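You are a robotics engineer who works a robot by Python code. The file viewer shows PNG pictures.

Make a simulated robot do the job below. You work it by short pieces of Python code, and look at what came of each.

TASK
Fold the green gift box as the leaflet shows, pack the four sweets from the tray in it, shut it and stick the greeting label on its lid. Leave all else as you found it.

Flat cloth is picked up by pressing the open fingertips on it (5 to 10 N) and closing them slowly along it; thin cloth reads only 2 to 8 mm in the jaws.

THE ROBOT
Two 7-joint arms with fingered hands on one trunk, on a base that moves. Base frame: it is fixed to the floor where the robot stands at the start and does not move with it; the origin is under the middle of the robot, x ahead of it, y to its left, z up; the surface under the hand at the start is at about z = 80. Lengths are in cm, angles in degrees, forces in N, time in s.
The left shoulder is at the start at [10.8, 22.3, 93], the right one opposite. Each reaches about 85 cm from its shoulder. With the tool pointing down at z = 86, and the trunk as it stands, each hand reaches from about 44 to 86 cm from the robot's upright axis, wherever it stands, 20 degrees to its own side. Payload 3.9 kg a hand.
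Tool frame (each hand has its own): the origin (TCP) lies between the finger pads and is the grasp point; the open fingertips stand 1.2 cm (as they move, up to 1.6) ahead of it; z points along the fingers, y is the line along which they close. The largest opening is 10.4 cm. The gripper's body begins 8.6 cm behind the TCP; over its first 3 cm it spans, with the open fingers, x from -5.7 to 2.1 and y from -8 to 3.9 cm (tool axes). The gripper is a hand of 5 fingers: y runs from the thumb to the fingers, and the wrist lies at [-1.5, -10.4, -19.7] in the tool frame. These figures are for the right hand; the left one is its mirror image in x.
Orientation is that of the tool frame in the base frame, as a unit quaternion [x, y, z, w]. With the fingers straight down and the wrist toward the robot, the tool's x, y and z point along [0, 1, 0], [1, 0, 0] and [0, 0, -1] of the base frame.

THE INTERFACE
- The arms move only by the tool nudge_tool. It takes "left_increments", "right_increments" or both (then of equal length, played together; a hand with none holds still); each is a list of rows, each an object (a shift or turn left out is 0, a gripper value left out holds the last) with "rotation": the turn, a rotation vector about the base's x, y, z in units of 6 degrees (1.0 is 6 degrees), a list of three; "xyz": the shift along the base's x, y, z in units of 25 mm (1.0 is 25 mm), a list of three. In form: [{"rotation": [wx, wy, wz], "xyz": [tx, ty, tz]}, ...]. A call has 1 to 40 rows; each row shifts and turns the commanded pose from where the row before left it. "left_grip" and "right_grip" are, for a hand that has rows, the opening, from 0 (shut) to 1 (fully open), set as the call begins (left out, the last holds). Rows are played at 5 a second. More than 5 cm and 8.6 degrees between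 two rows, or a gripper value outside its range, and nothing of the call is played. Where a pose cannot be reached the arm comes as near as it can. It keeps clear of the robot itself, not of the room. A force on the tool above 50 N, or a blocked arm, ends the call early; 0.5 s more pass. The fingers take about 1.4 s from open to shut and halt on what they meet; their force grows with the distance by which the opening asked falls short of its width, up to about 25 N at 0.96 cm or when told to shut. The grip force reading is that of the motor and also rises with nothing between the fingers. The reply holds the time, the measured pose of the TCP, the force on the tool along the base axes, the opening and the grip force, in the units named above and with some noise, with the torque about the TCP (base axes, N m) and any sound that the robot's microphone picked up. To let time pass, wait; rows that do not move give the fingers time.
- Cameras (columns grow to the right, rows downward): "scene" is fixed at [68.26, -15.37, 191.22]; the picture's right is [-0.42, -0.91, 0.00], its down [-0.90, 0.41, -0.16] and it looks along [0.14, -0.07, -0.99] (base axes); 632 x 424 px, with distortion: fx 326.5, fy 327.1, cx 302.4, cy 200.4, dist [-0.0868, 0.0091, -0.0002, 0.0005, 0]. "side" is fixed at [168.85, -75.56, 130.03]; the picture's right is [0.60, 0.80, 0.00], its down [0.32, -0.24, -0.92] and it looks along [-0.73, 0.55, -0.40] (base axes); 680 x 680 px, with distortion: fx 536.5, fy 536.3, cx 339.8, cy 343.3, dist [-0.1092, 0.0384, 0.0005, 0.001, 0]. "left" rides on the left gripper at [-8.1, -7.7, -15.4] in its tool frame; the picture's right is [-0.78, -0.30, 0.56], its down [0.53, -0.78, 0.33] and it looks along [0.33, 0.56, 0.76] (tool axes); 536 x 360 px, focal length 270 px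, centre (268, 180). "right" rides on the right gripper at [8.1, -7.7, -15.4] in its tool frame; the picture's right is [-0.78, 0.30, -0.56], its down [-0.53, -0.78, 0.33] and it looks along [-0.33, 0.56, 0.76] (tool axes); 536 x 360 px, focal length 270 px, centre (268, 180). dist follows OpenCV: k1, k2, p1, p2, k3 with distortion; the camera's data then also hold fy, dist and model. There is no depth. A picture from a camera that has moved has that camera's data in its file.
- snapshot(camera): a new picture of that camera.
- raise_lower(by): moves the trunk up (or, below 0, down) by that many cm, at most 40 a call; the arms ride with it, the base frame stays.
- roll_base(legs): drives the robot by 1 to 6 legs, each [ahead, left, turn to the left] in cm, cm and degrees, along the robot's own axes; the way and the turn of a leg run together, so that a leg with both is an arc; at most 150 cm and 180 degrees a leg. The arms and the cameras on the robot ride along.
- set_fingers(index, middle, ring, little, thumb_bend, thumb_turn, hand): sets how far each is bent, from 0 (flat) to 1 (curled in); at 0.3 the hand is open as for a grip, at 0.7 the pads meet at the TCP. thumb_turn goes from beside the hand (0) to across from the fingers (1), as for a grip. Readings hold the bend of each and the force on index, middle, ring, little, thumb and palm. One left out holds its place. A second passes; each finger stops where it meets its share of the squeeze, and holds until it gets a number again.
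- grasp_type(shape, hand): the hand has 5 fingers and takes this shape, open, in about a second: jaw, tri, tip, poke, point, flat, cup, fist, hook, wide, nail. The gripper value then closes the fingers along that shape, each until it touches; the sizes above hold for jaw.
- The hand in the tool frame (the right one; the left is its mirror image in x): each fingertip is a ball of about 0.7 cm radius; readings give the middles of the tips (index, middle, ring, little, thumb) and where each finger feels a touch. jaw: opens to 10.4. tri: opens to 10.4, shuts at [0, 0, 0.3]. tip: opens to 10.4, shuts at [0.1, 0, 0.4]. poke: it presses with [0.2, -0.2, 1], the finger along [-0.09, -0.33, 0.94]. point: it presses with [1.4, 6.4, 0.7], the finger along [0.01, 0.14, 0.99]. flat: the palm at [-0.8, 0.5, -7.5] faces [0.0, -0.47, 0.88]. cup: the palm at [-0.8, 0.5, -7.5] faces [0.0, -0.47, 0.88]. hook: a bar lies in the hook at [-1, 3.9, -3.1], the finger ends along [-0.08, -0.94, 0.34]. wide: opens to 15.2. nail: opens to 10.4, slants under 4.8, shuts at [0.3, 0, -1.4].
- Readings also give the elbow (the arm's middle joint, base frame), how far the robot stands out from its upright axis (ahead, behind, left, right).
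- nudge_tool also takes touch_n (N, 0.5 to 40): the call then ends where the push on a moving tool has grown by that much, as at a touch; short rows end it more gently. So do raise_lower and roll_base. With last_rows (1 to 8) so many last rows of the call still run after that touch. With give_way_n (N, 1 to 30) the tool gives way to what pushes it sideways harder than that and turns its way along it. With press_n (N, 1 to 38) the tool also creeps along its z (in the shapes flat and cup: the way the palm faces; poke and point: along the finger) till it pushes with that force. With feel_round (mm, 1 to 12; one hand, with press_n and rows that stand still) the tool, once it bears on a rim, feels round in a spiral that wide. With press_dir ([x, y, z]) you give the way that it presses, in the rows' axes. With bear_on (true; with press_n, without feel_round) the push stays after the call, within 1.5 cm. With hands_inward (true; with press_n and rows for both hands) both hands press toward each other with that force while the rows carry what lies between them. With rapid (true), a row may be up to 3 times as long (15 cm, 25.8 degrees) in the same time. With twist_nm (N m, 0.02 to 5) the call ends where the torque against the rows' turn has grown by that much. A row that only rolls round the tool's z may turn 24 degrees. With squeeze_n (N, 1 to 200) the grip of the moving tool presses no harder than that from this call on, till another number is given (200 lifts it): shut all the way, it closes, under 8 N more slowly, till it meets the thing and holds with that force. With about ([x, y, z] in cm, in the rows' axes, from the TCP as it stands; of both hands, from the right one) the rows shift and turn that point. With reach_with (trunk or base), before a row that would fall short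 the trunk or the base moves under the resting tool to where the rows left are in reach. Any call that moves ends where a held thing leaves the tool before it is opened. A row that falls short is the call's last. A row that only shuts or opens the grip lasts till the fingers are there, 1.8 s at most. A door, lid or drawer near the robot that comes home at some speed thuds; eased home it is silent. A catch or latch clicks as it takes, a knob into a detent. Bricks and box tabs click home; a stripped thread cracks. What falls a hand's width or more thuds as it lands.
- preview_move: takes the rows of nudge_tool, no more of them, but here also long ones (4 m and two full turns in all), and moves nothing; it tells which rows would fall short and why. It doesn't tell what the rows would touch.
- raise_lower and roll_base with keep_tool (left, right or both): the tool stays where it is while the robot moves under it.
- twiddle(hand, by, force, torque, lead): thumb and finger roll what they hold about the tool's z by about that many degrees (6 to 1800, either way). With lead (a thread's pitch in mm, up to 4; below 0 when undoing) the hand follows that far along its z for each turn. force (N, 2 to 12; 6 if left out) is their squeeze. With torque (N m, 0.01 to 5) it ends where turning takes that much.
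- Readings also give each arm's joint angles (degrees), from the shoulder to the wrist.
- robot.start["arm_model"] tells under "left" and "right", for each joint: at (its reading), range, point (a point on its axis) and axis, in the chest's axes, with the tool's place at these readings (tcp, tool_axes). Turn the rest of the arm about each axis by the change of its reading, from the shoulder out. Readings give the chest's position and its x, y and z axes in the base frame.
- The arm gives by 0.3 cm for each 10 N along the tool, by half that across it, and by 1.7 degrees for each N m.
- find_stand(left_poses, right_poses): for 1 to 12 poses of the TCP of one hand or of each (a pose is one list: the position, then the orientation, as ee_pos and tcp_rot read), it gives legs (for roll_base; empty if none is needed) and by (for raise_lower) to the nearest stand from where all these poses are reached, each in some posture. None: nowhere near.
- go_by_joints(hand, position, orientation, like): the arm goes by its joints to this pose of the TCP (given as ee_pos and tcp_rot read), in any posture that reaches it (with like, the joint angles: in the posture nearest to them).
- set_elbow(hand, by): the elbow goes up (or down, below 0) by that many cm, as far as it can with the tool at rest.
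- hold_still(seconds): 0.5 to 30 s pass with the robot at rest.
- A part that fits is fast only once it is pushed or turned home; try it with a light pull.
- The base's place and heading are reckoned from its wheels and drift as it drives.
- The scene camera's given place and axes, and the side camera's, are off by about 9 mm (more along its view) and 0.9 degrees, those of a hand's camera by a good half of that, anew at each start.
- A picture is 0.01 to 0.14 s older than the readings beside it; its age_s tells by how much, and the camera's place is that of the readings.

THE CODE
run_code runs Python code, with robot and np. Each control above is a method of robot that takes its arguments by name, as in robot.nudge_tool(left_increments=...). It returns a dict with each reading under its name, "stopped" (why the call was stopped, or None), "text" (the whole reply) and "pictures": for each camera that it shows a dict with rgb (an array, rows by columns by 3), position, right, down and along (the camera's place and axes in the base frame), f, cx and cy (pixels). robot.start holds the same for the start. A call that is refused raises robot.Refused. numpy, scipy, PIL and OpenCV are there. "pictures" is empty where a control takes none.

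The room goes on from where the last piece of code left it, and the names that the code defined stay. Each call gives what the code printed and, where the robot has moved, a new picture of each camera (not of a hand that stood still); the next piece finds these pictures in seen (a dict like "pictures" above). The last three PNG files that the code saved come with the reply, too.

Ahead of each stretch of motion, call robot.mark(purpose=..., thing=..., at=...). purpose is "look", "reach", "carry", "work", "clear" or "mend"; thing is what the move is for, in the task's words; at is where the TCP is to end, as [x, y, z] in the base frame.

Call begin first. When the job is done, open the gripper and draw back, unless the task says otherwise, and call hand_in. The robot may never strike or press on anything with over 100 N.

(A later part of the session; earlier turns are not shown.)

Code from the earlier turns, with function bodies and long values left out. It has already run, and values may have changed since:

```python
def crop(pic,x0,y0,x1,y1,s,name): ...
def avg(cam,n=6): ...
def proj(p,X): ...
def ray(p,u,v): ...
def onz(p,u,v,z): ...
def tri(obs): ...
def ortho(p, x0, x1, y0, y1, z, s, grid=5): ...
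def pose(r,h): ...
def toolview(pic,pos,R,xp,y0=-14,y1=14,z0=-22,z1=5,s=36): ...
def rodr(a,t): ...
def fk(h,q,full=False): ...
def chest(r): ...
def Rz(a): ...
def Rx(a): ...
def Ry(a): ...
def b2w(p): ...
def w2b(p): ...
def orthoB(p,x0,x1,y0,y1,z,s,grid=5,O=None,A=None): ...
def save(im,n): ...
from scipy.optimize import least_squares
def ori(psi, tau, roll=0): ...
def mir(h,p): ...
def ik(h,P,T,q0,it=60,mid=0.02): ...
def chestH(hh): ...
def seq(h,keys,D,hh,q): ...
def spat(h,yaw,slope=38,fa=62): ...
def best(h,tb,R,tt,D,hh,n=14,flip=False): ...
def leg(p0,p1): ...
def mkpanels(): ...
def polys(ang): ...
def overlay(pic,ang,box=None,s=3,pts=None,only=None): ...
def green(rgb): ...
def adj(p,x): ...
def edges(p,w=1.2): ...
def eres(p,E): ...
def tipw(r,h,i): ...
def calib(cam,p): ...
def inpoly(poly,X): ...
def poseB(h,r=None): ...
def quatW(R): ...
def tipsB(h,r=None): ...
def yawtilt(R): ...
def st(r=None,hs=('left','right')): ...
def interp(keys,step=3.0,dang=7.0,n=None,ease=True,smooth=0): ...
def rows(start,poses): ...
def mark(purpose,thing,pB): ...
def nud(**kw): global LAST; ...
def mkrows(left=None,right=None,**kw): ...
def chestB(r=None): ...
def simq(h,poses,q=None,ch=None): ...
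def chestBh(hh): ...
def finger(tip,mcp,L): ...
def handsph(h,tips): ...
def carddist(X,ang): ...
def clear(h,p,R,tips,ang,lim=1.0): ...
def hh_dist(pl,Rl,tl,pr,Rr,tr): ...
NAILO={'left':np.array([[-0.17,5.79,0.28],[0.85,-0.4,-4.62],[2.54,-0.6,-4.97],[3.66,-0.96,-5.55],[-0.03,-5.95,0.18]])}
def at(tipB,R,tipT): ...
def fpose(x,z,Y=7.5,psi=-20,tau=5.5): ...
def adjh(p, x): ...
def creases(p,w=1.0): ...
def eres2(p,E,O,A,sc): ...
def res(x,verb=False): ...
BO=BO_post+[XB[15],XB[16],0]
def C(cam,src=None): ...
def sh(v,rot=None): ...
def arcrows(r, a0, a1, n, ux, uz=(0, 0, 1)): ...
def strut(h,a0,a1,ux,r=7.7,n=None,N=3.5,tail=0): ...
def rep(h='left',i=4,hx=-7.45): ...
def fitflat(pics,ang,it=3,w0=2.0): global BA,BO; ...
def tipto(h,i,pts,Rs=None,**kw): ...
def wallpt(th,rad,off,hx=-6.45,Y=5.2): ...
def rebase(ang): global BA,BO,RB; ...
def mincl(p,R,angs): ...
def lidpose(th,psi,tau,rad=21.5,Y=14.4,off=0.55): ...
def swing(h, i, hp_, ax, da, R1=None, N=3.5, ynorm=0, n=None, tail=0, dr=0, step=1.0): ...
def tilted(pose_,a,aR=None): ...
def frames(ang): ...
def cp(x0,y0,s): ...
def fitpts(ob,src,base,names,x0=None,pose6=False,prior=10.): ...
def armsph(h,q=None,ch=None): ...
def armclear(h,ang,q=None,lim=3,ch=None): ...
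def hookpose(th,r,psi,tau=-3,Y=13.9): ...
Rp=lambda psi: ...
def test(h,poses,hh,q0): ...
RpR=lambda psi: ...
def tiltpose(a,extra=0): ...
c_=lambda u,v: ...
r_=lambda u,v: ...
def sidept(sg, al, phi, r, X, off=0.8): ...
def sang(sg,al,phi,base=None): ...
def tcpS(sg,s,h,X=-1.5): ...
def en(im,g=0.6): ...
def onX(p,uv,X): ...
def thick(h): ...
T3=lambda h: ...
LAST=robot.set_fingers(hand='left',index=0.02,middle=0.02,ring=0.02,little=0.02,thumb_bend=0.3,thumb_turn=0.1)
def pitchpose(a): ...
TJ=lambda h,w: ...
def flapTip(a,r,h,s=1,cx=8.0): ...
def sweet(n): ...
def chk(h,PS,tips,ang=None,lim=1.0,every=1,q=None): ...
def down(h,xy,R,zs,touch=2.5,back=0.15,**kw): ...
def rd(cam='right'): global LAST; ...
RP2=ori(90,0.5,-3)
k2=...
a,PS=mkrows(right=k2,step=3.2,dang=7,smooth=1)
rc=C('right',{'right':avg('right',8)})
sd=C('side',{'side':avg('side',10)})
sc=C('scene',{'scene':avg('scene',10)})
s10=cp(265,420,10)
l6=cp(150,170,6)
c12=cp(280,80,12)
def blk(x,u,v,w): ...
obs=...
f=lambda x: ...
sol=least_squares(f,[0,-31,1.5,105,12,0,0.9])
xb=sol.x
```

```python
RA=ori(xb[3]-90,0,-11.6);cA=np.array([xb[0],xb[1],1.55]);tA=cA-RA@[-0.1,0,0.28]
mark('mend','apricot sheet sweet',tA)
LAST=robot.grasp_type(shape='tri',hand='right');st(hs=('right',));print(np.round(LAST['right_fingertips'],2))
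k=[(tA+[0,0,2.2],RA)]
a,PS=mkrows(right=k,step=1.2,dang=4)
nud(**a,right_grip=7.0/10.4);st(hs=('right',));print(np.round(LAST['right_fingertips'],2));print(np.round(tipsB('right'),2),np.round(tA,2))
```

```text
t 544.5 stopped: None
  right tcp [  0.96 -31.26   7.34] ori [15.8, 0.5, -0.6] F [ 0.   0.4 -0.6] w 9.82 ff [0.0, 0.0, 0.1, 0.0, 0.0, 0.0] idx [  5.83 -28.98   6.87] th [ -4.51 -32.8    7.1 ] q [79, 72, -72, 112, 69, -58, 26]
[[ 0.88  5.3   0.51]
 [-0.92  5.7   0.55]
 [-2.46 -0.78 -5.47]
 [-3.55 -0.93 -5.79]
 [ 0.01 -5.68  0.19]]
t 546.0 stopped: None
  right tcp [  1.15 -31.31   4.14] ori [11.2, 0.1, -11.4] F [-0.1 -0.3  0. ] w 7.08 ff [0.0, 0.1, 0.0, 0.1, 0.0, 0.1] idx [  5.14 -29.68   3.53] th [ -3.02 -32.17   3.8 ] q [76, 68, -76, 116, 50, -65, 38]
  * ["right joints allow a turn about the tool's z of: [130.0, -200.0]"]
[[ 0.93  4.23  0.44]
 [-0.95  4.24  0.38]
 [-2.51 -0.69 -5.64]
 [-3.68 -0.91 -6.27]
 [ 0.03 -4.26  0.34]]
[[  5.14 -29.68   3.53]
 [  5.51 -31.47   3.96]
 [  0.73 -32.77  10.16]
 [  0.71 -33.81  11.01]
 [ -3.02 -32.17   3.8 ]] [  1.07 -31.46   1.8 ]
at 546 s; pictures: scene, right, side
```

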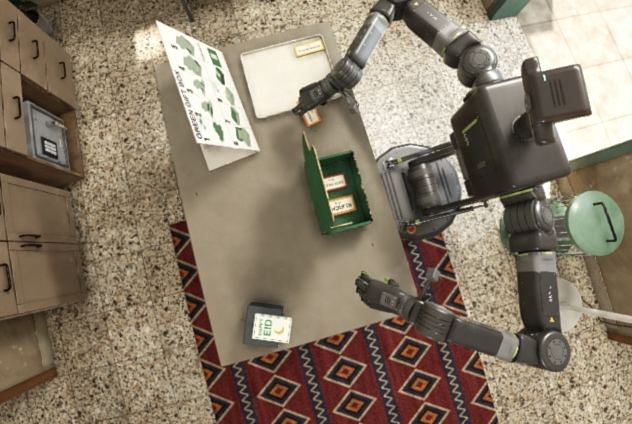

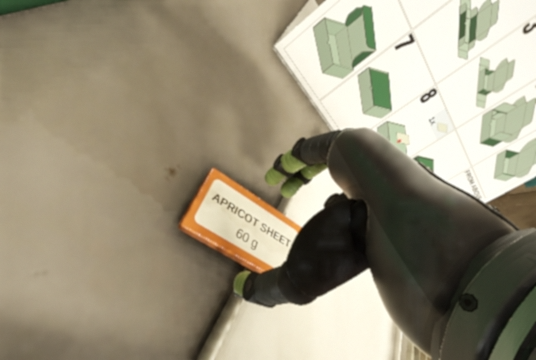

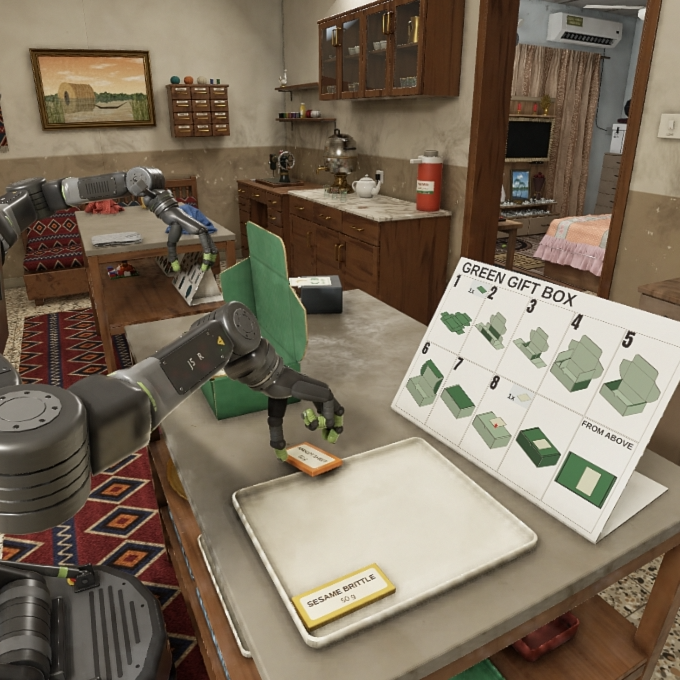

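```python
tA=cA-RA@[0,0,0.28];p0,R0=poseB('right')
nud(right_increments=rows((p0,R0),[(tA+[0,0,z],RA) for z in (1.2,0.4,-0.1)]),touch_n=2.5);st(hs=('right',));print(np.round(tipsB('right'),2))
rc=C('right',{'right':avg('right',8)});sd=C('side',{'side':avg('side',10)})
T=[b2w(t) for t in tipsB('right')[[0,1,4]]]
cs=[b2w(blk(xb,u,v,w)) for u in(1,-1) for v in(1,-1) for w in(1,-1)]
save(overlay(sd,None,(265,420,365,495),10,pts=T+cs),'a.png')
save(overlay(rc,None,(160,140,340,320),5,pts=T+cs),'b.png')
```

```text
t 547.5 stopped: None
  right tcp [  0.94 -31.75   1.6 ] ori [10.8, -0.2, -11.8] F [ 0.1 -0.2 -0.1] w 7.09 ff [0.1, 0.0, 0.1, 0.1, 0.0, 0.0] idx [  4.94 -30.15   0.96] th [ -3.24 -32.58   1.28] q [74, 67, -77, 115, 46, -63, 40]
  * ["right joints allow a turn about the tool's z of: [130.0, -200.0]"]
[[  4.94 -30.15   0.96]
 [  5.29 -31.95   1.41]
 [  0.53 -33.15   7.64]
 [  0.5  -34.19   8.49]
 [ -3.24 -32.58   1.28]]
at 548 s; pictures: scene, right, side, a.png, b.png
```

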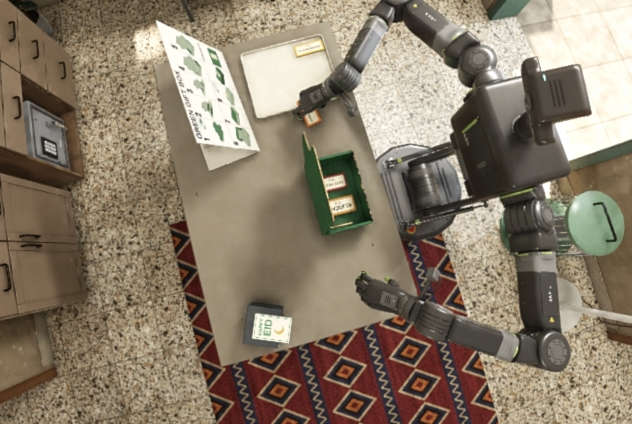

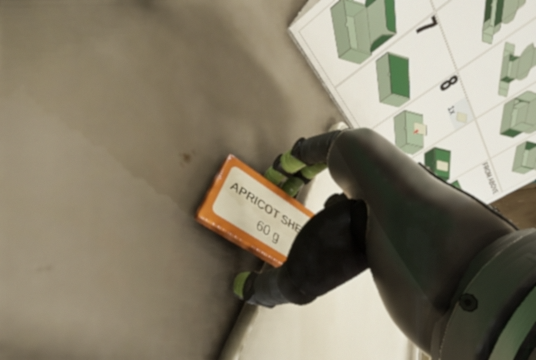

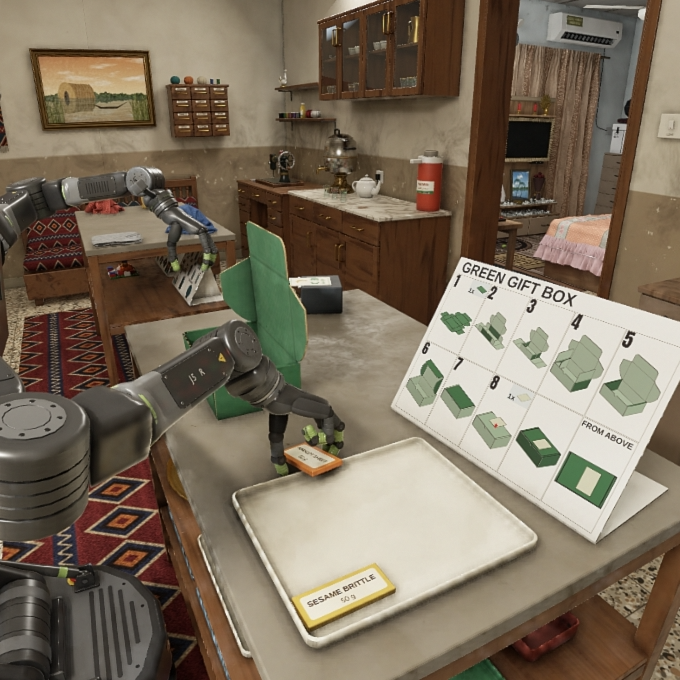

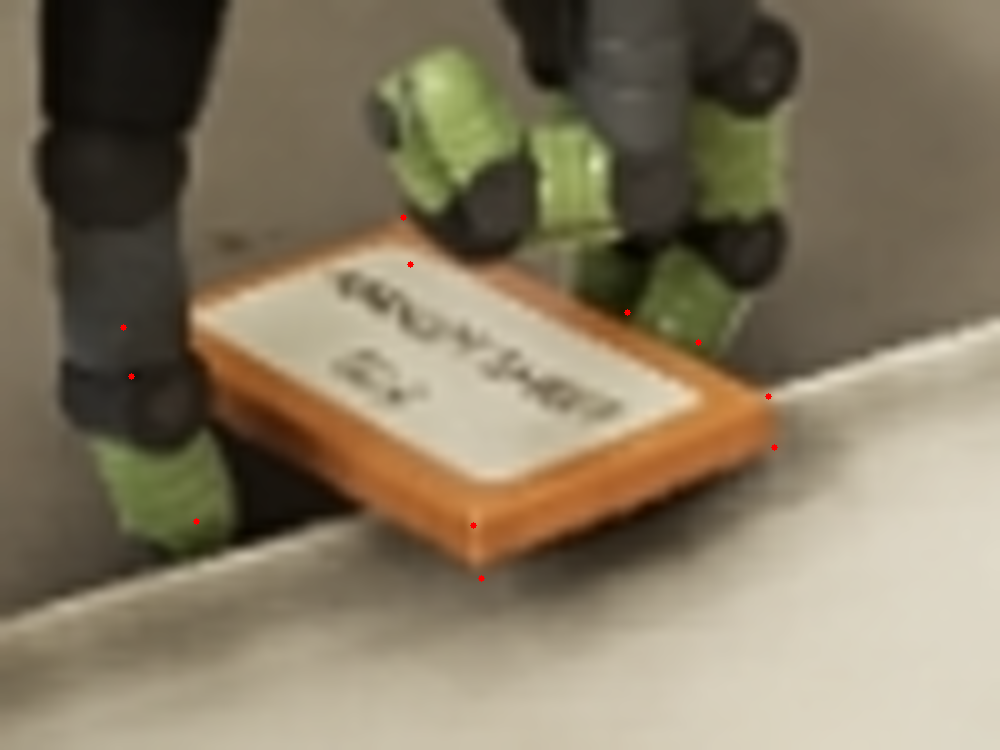

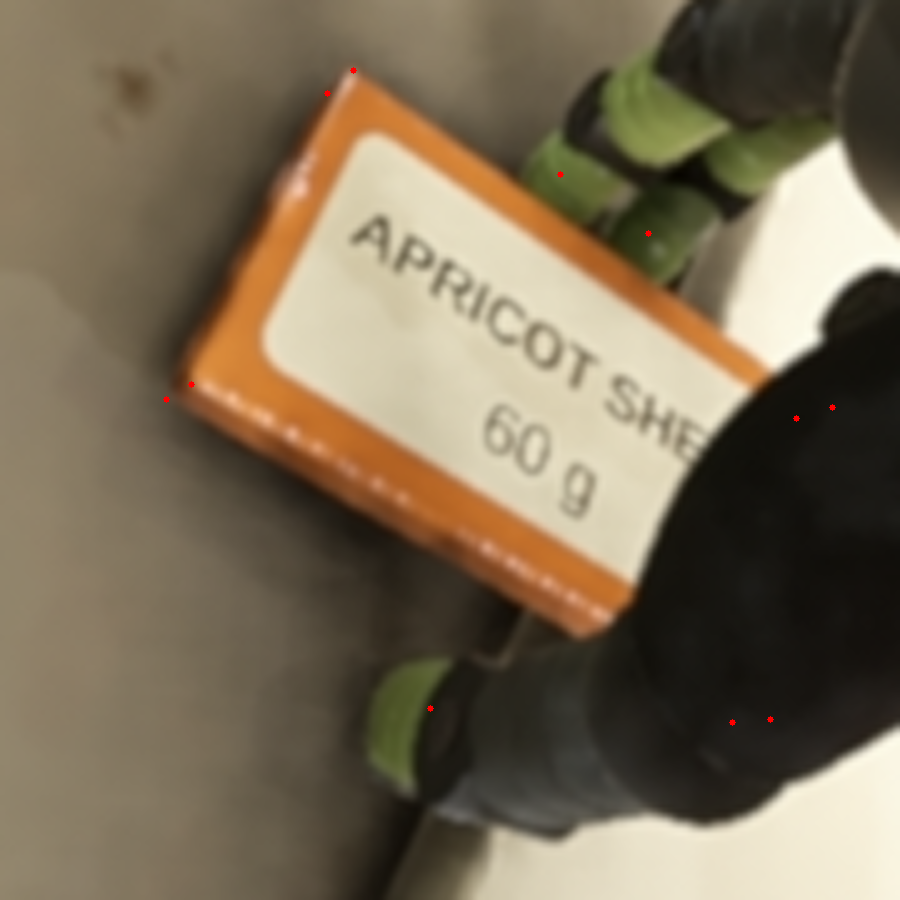

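```python
p0,R0=poseB('right')
nud(right_increments=rows((p0,R0),[(p0+[0.1,0.3,0.3],R0)])+[{}]*7,right_grip=0,squeeze_n=8);st(hs=('right',));print(np.round(tipsB('right'),2),np.round(LAST['right_fingertips'],2))
rc=C('right',{'right':avg('right',6)});sd=C('side',{'side':avg('side',10)})
save(overlay(sd,None,(265,420,365,495),10),'a.png')
save(overlay(rc,None,(160,140,340,320),5),'b.png')
```

```text
t 549.6 stopped: None
  right tcp [  1.09 -31.46   2.  ] ori [10.8, -0.2, -11.8] F [ 0.1  0.2 -0.9] w 4.89 ff [3.8, 3.9, 0.0, 0.0, 7.8, 0.0] idx [  4.   -30.12   1.41] th [ -2.32 -32.22   1.76] q [74, 67, -76, 115, 46, -64, 40]
  * ['left_mean force: [-0.01, 0.09, -0.01]', 'right_mean force: [-0.02, -0.16, 0.05]', 'right_touch: [[0.92, 2.7, 0.38], [-0.86, 2.66, 0.46], -, -, [-0.04, -2.93, 0.36]]', "right joints allow a turn about the tool's z of: [130.0, -200.0]"]
[[  4.   -30.12   1.41]
 [  4.35 -31.7    1.76]
 [  0.66 -32.75   8.68]
 [  0.82 -33.75   9.42]
 [ -2.32 -32.22   1.76]] [[ 0.88  3.11  0.41]
 [-0.77  3.16  0.39]
 [-2.53 -0.69 -6.29]
 [-3.67 -0.72 -6.81]
 [-0.06 -3.49  0.27]]
at 550 s; pictures: scene, right, side, a.png, b.png
```

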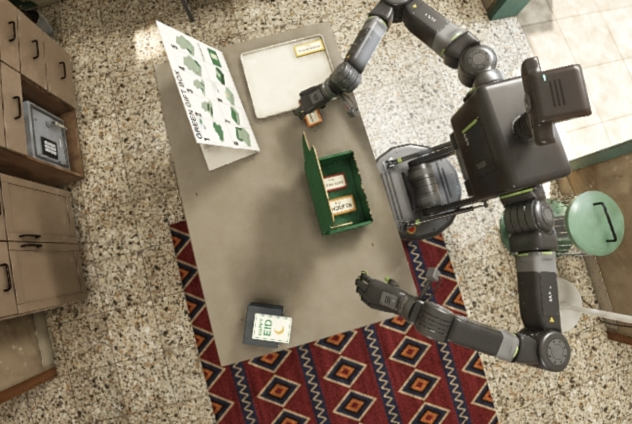

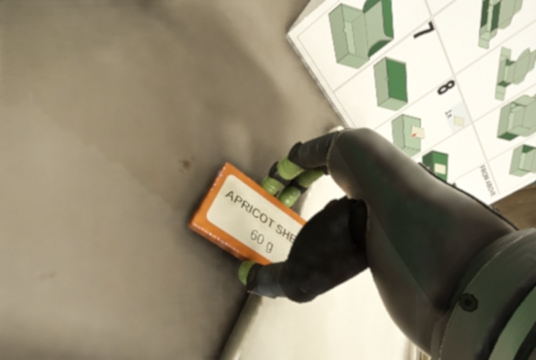

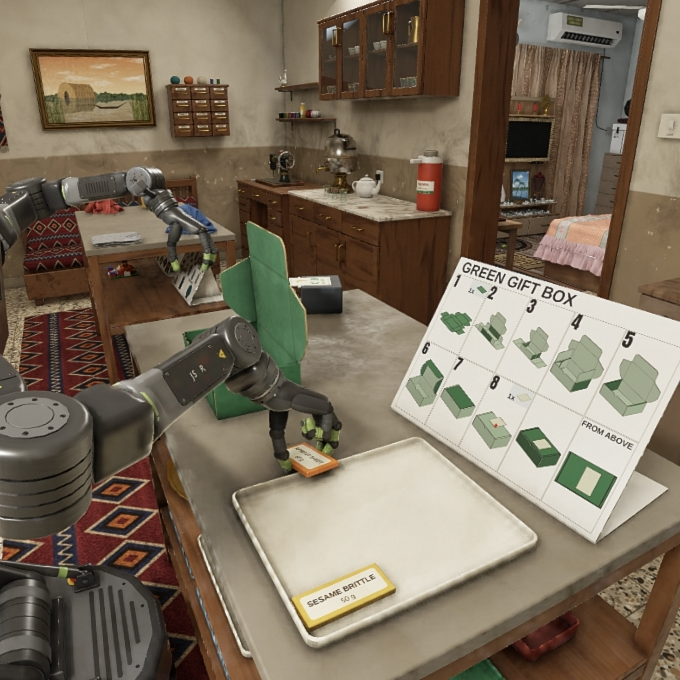

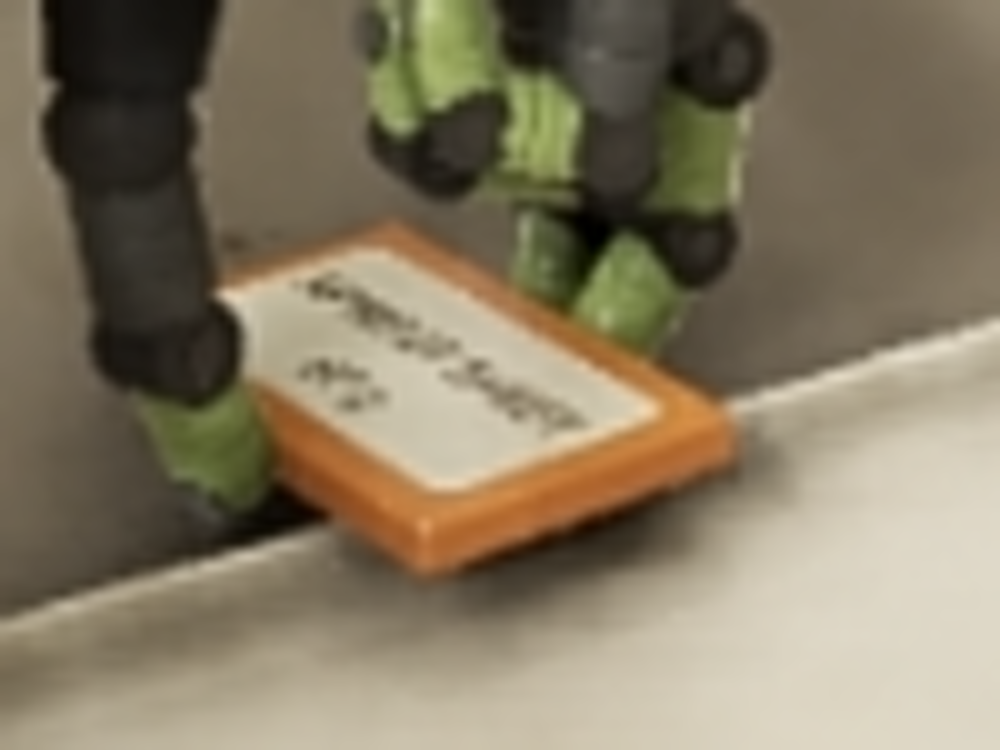

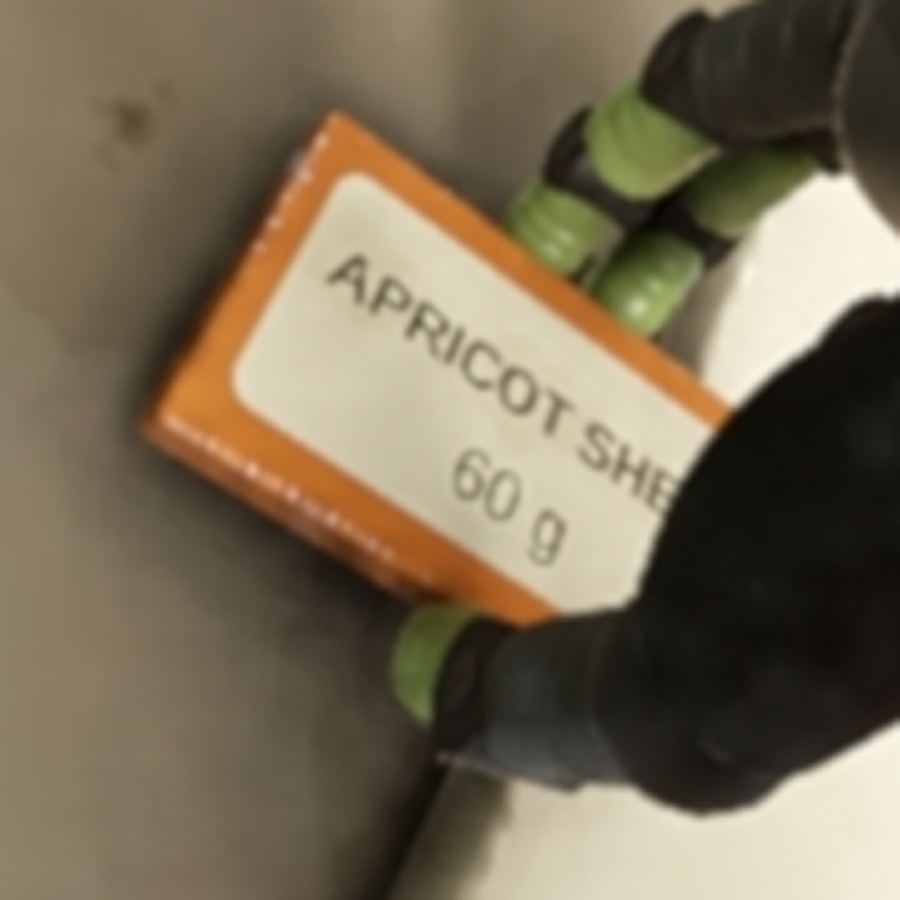

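```python
nud(right_increments=[{},{},{'xyz':[0,0,-0.27/2.5]}],right_grip=5.7/10.4);st(hs=('right',))
nud(right_increments=[{}],right_grip=0,squeeze_n=9);st(hs=('right',));print(np.round(tipsB('right'),2),np.round(LAST['right_fingertips'],2))
rc=C('right',{'right':avg('right',6)});sd=C('side',{'side':avg('side',10)})
save(overlay(sd,None,(265,420,365,495),10),'a.png')
save(overlay(rc,None,(160,140,340,320),5),'b.png')
```

```text
t 551.4 stopped: None
  right tcp [  1.02 -31.23   1.8 ] ori [10.8, -0.2, -11.8] F [-0.6  0.7 -0.5] w 5.72 ff [0.0, 0.0, 0.0, 0.0, 0.1, 0.0] idx [  4.42 -29.75   1.19] th [ -2.58 -32.01   1.56] q [74, 67, -76, 115, 46, -64, 40]
  * ["right joints allow a turn about the tool's z of: [130.0, -200.0]"]
t 552.5 stopped: None
  right tcp [  1.05 -31.24   1.79] ori [10.8, -0.2, -11.8] F [-0.6  0.1 -0.2] w 5.01 ff [4.5, 4.4, 0.1, 0.0, 8.9, 0.0] idx [  4.   -29.88   1.24] th [ -2.29 -31.93   1.51] q [74, 67, -76, 115, 46, -64, 40]
  * ['left_mean force: [-0.1, -0.52, -0.09]', 'right_mean force: [0.18, -0.1, -0.26]', 'right_touch: [[0.83, 2.67, 0.45], [-0.68, 2.68, 0.28], -, -, [0.0, -2.75, 0.34]]', "right joints allow a turn about the tool's z of: [130.0, -200.0]"]
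[[  4.   -29.88   1.24]
 [  4.35 -31.53   1.53]
 [  0.64 -32.62   8.24]
 [  0.67 -33.47   8.97]
 [ -2.29 -31.93   1.51]] [[ 0.88  3.16  0.37]
 [-0.83  3.19  0.43]
 [-2.58 -0.68 -6.05]
 [-3.55 -0.81 -6.59]
 [ 0.   -3.41  0.3 ]]
at 553 s; pictures: scene, side, a.png, b.png
```

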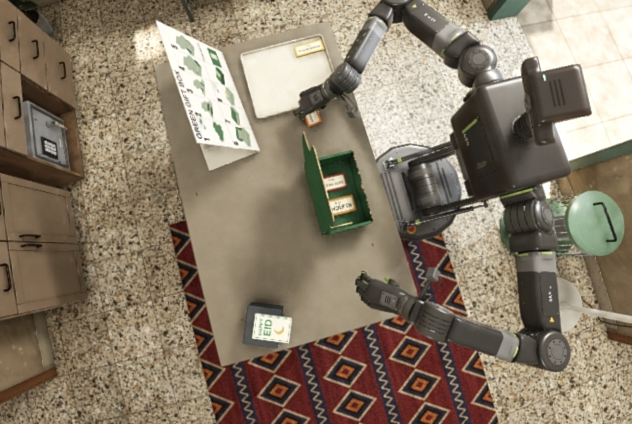

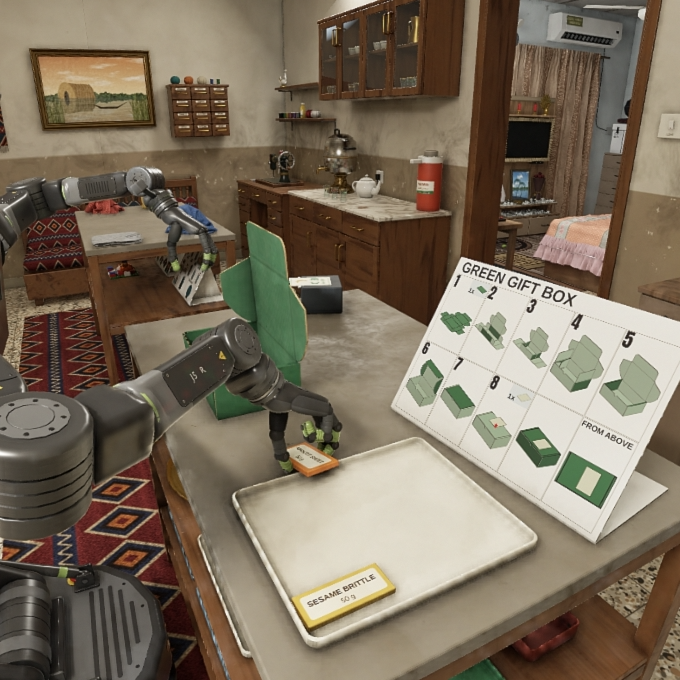

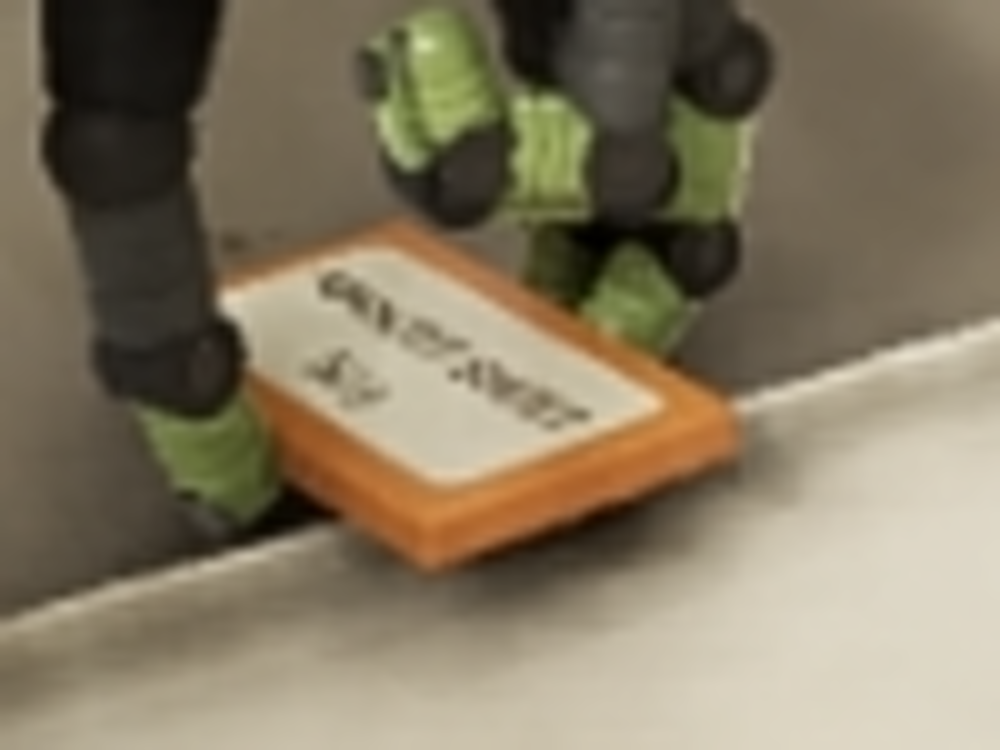

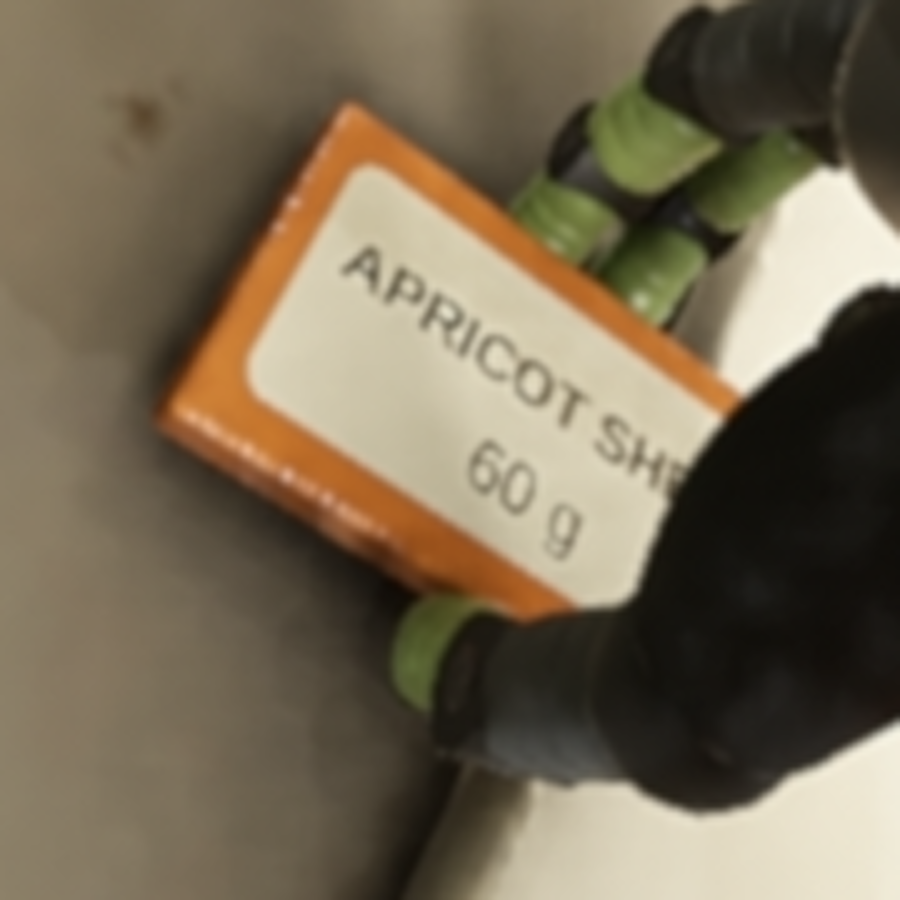

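```python
p0,R0=poseB('right');RP2=ori(90,0,-2)
k2=[(p0+[0,0.2,1.2],R0),(np.array([0,-28.5,5.5]),ori(25,0,-7)),(np.array([-2,-20,10.4]),ori(50,0,-3)),(np.array([-2.3,-8,10.8]),ori(78,0,-2)),(np.array([-1,1.8,9.5]),RP2),(np.array([-0.2,3.7,7]),RP2),(np.array([0.1,4.3,4.0]),RP2)]
a,PS=mkrows(right=k2,step=3.0,dang=7,smooth=1)
chk('right',PS['right'],np.array(LAST['right_fingertips']),every=6)
mark('carry','apricot sheet sweet',[0.1,4.3,2.6])
nud(**a);st(hs=('right',))
```

```text
0 [  0.9 -30.7   3. ] ([75, 66, -75, 116, 48, -66, 39], 0.0, 0) [] []
6 [ -1.9 -19.4  10.2] ([82, 61, -69, 114, 84, -63, -1], 0.0, 0) [] []
12 [-1.5 -2.1 10. ] ([84, 32, -71, 98, 94, -69, -25], 0.0, 0) [] []
15 [-0.1  3.8  5.7] ([81, 21, -73, 87, 91, -67, -31], 0.0, 0) ['wristj/tuck 0.8'] ['fore/tuck 1.5']
16 [0.1 4.3 4. ] ([80, 20, -74, 86, 90, -65, -32], 0.0, 0) ['wristj/lid 0.8', 'wristj/tuck 0.7'] ['fore/lid 1.7', 'fore/tuck 1.6']
t 554.9 stopped: stopped in row 10 (right hand): the held thing left the tool; the commanded pose is now the measured one
  right tcp [ -2.16 -17.7   10.22] ori [55.8, 0.0, -2.6] F [-0.2 -0.1  1. ] w 2.56 ff [0.0, 0.0, 0.1, 0.0, 0.0, 0.0] idx [ -1.73 -15.5    9.75] th [ -3.37 -19.46   9.98] q [84, 59, -73, 114, 86, -61, -4]
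  * ["right joints allow a turn about the tool's z of: [160.0, -170.0]", 'heard: thud', 'stopped in row 10 (right hand): the held thing left the tool; the commanded pose is now the measured one']
at 555 s; pictures: scene, right, side
```

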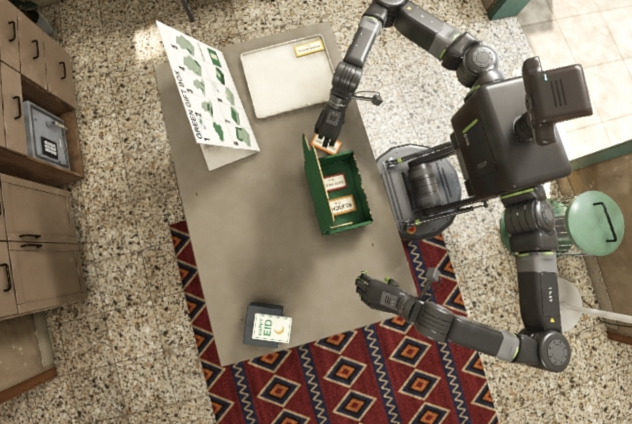

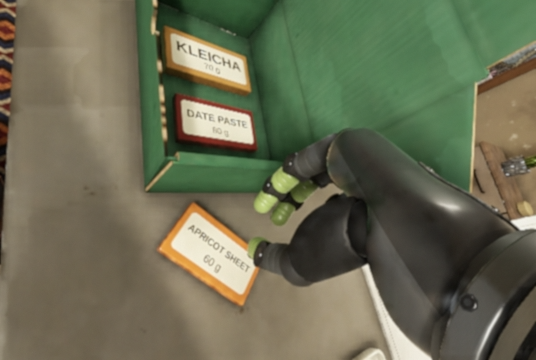

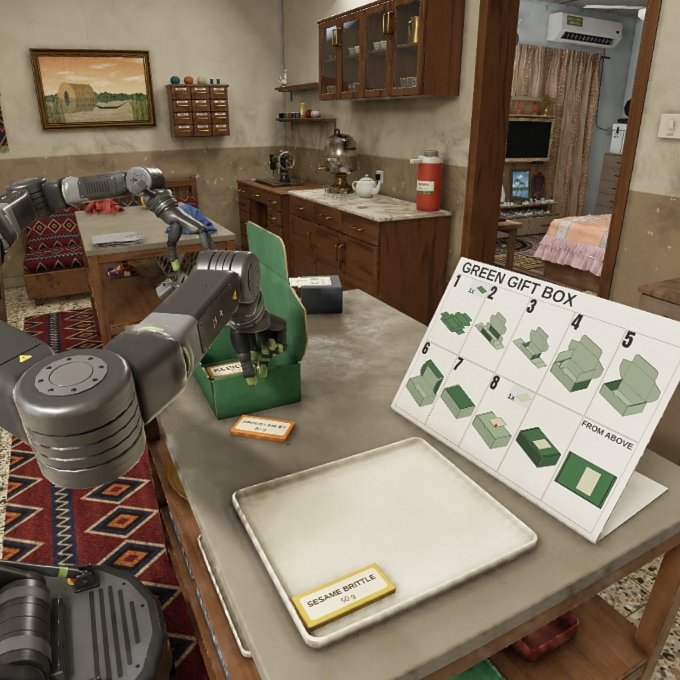

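```python
rc=C('right',{'right':avg('right',8)});sd=C('side',{'side':avg('side',12)})
save(overlay(sd,None,(220,350,320,450),10),'a.png')
save(overlay(rc,None,(140,185,290,320),7),'b.png')
```

```text
at 556 s; pictures: a.png, b.png
```

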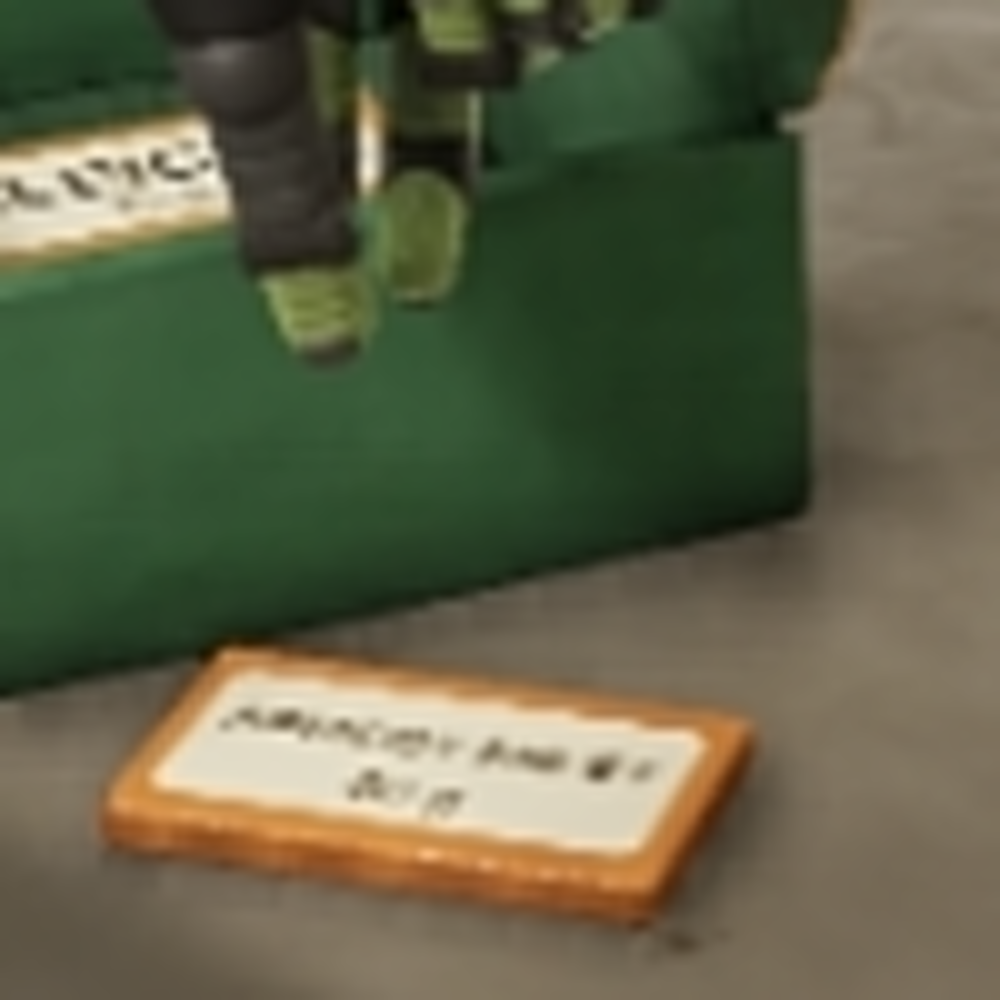

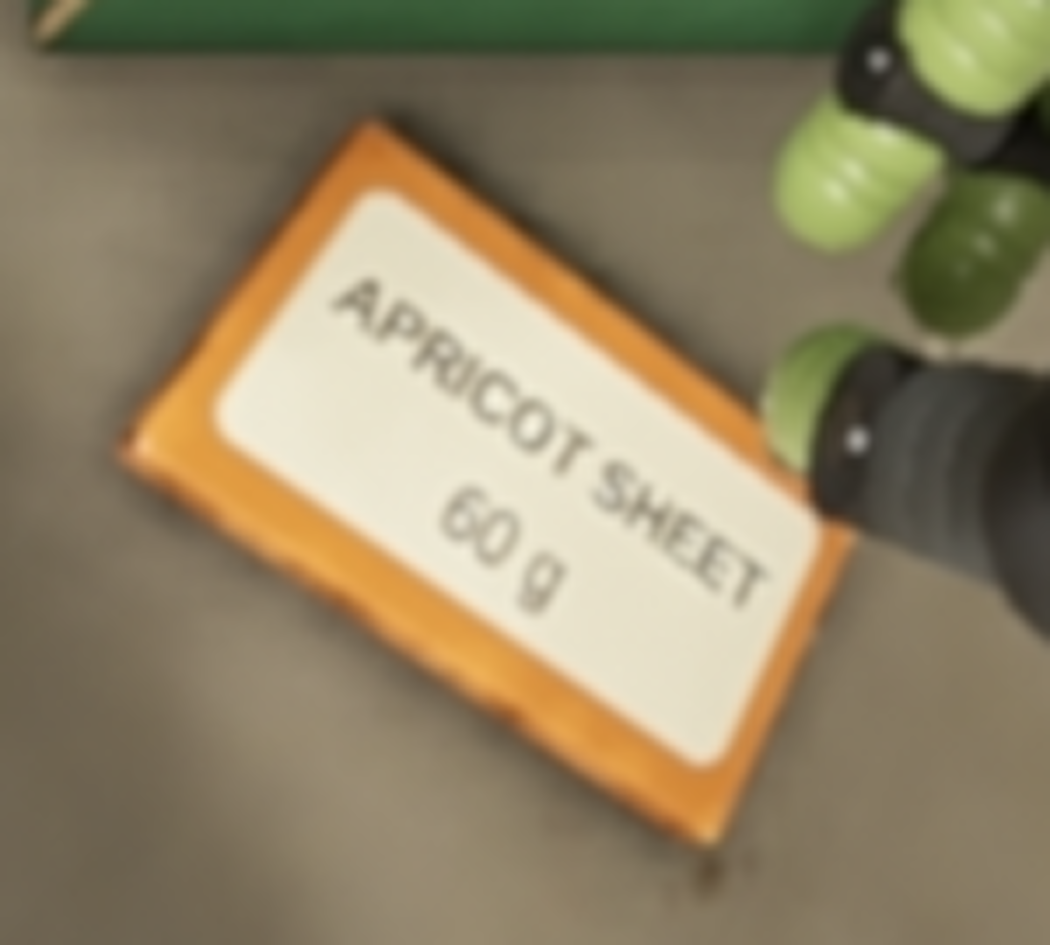

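```python
s10=cp(220,350,10);l7=cp(140,185,7)
obs=[(sd,(1,-1,1),s10(222,645)),(sd,(1,1,1),s10(102,812)),(sd,(-1,1,1),s10(660,886)),(sd,(-1,-1,1),s10(760,720)),(sd,(-1,1,-1),s10(658,924)),(sd,(1,1,-1),s10(104,850)),
(rc,(1,-1,1),l7(372,112)),(rc,(1,1,1),l7(122,450)),(rc,(-1,1,1),l7(714,850)),(rc,(-1,-1,1),l7(858,535))]
sol=least_squares(f,[-1.5,-20,0.4,137,0,0,0.85]);xb=sol.x;print(np.round(xb,2),np.round(sol.fun,1))
print('hand cam only',np.round(np.mean([w2b(onz(rc,*o[2],BO[2]+0.8)) for o in obs[6:]],0),2),'side only',np.round(np.mean([w2b(onz(sd,*o[2],BO[2]+0.8)) for o in obs[:4]],0),2))
RA=ori(xb[3]-90,0,0);cA=np.array([xb[0],xb[1],0])
mark('mend','apricot sheet sweet',[cA[0],cA[1],0.2])
LAST=robot.grasp_type(shape='nail',hand='right')
k=[(cA+[0,0,3.0],RA)]
a,PS=mkrows(right=k,step=1.6,dang=4)
chk('right',PS['right'],NAILO['right'],every=2)
nud(**a,right_grip=6.2/10.4);st(hs=('right',));print(np.round(LAST['right_fingertips'],2),LAST['right_bend'])
rc=C('right',{'right':avg('right',8)});sd=C('side',{'side':avg('side',12)})
save(overlay(sd,None,(220,370,320,460),10),'a.png')
save(overlay(rc,None,(160,130,340,310),6),'b.png')
```

```text
[ -1.82 -18.89   0.65 138.22   0.79  -1.49   0.68] [ 0.4  0.4 -0.6  0.  -1.6  0.8 -0.9  0.2 -1.1  0.5 -0.3 -0.4  0.1  2.4
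  1.4 -0.3 -0.4  0.2  1.4 -2.1]
hand cam only [ -1.79 -18.88   0.8 ] side only [ -1.59 -18.54   0.8 ]
0 [ -2.  -17.8   9.5] ([83, 59, -72, 113, 86, -61, -4], 0.0, 0) ['idx3/sideR 0.7', 'idx3/spR 0.7'] []
1 [ -1.9 -18.    8.1] ([81, 59, -73, 113, 84, -59, -3], 0.0, 0) ['idx3/ebR 1.0', 'idx3/sideR 0.4', 'idx3/spR 0.4'] []
2 [ -1.9 -18.3   6.6] ([79, 60, -73, 113, 82, -58, -2], 0.0, 0) ['idx3/ebR 1.0', 'idx2/sideR 0.8', 'idx3/sideR 0.7', 'idx2/spR 0.8', 'idx3/spR 0.9'] []
4 [ -1.8 -18.8   3.7] ([75, 60, -73, 112, 79, -55, 0], 0.0, 0) [] []
5 [ -1.8 -18.9   3. ] ([74, 60, -73, 112, 78, -54, 1], 0.0, 0) [] []
t 559.6 stopped: None
  right tcp [ -1.76 -18.87   3.35] ori [48.1, 0.0, 0.0] F [ 0.1  0.8 -0.5] w 6.19 ff [0.1, 0.0, 0.1, 0.0, 0.0, 0.0] idx [  0.77 -16.06   3.7 ] th [ -4.52 -21.62   3.79] q [76, 60, -74, 113, 78, -54, 2]
  * ["right joints allow a turn about the tool's z of: [150.0, -180.0]"]
[[ 0.    3.78 -0.35]
 [-0.84 -0.37 -4.7 ]
 [-2.51 -0.71 -5.46]
 [-3.59 -0.84 -6.16]
 [ 0.22 -3.89 -0.44]] [0.49, 0.93, 0.95, 0.96, 0.38, 1.0]
at 560 s; pictures: scene, right, side, a.png, b.png
```

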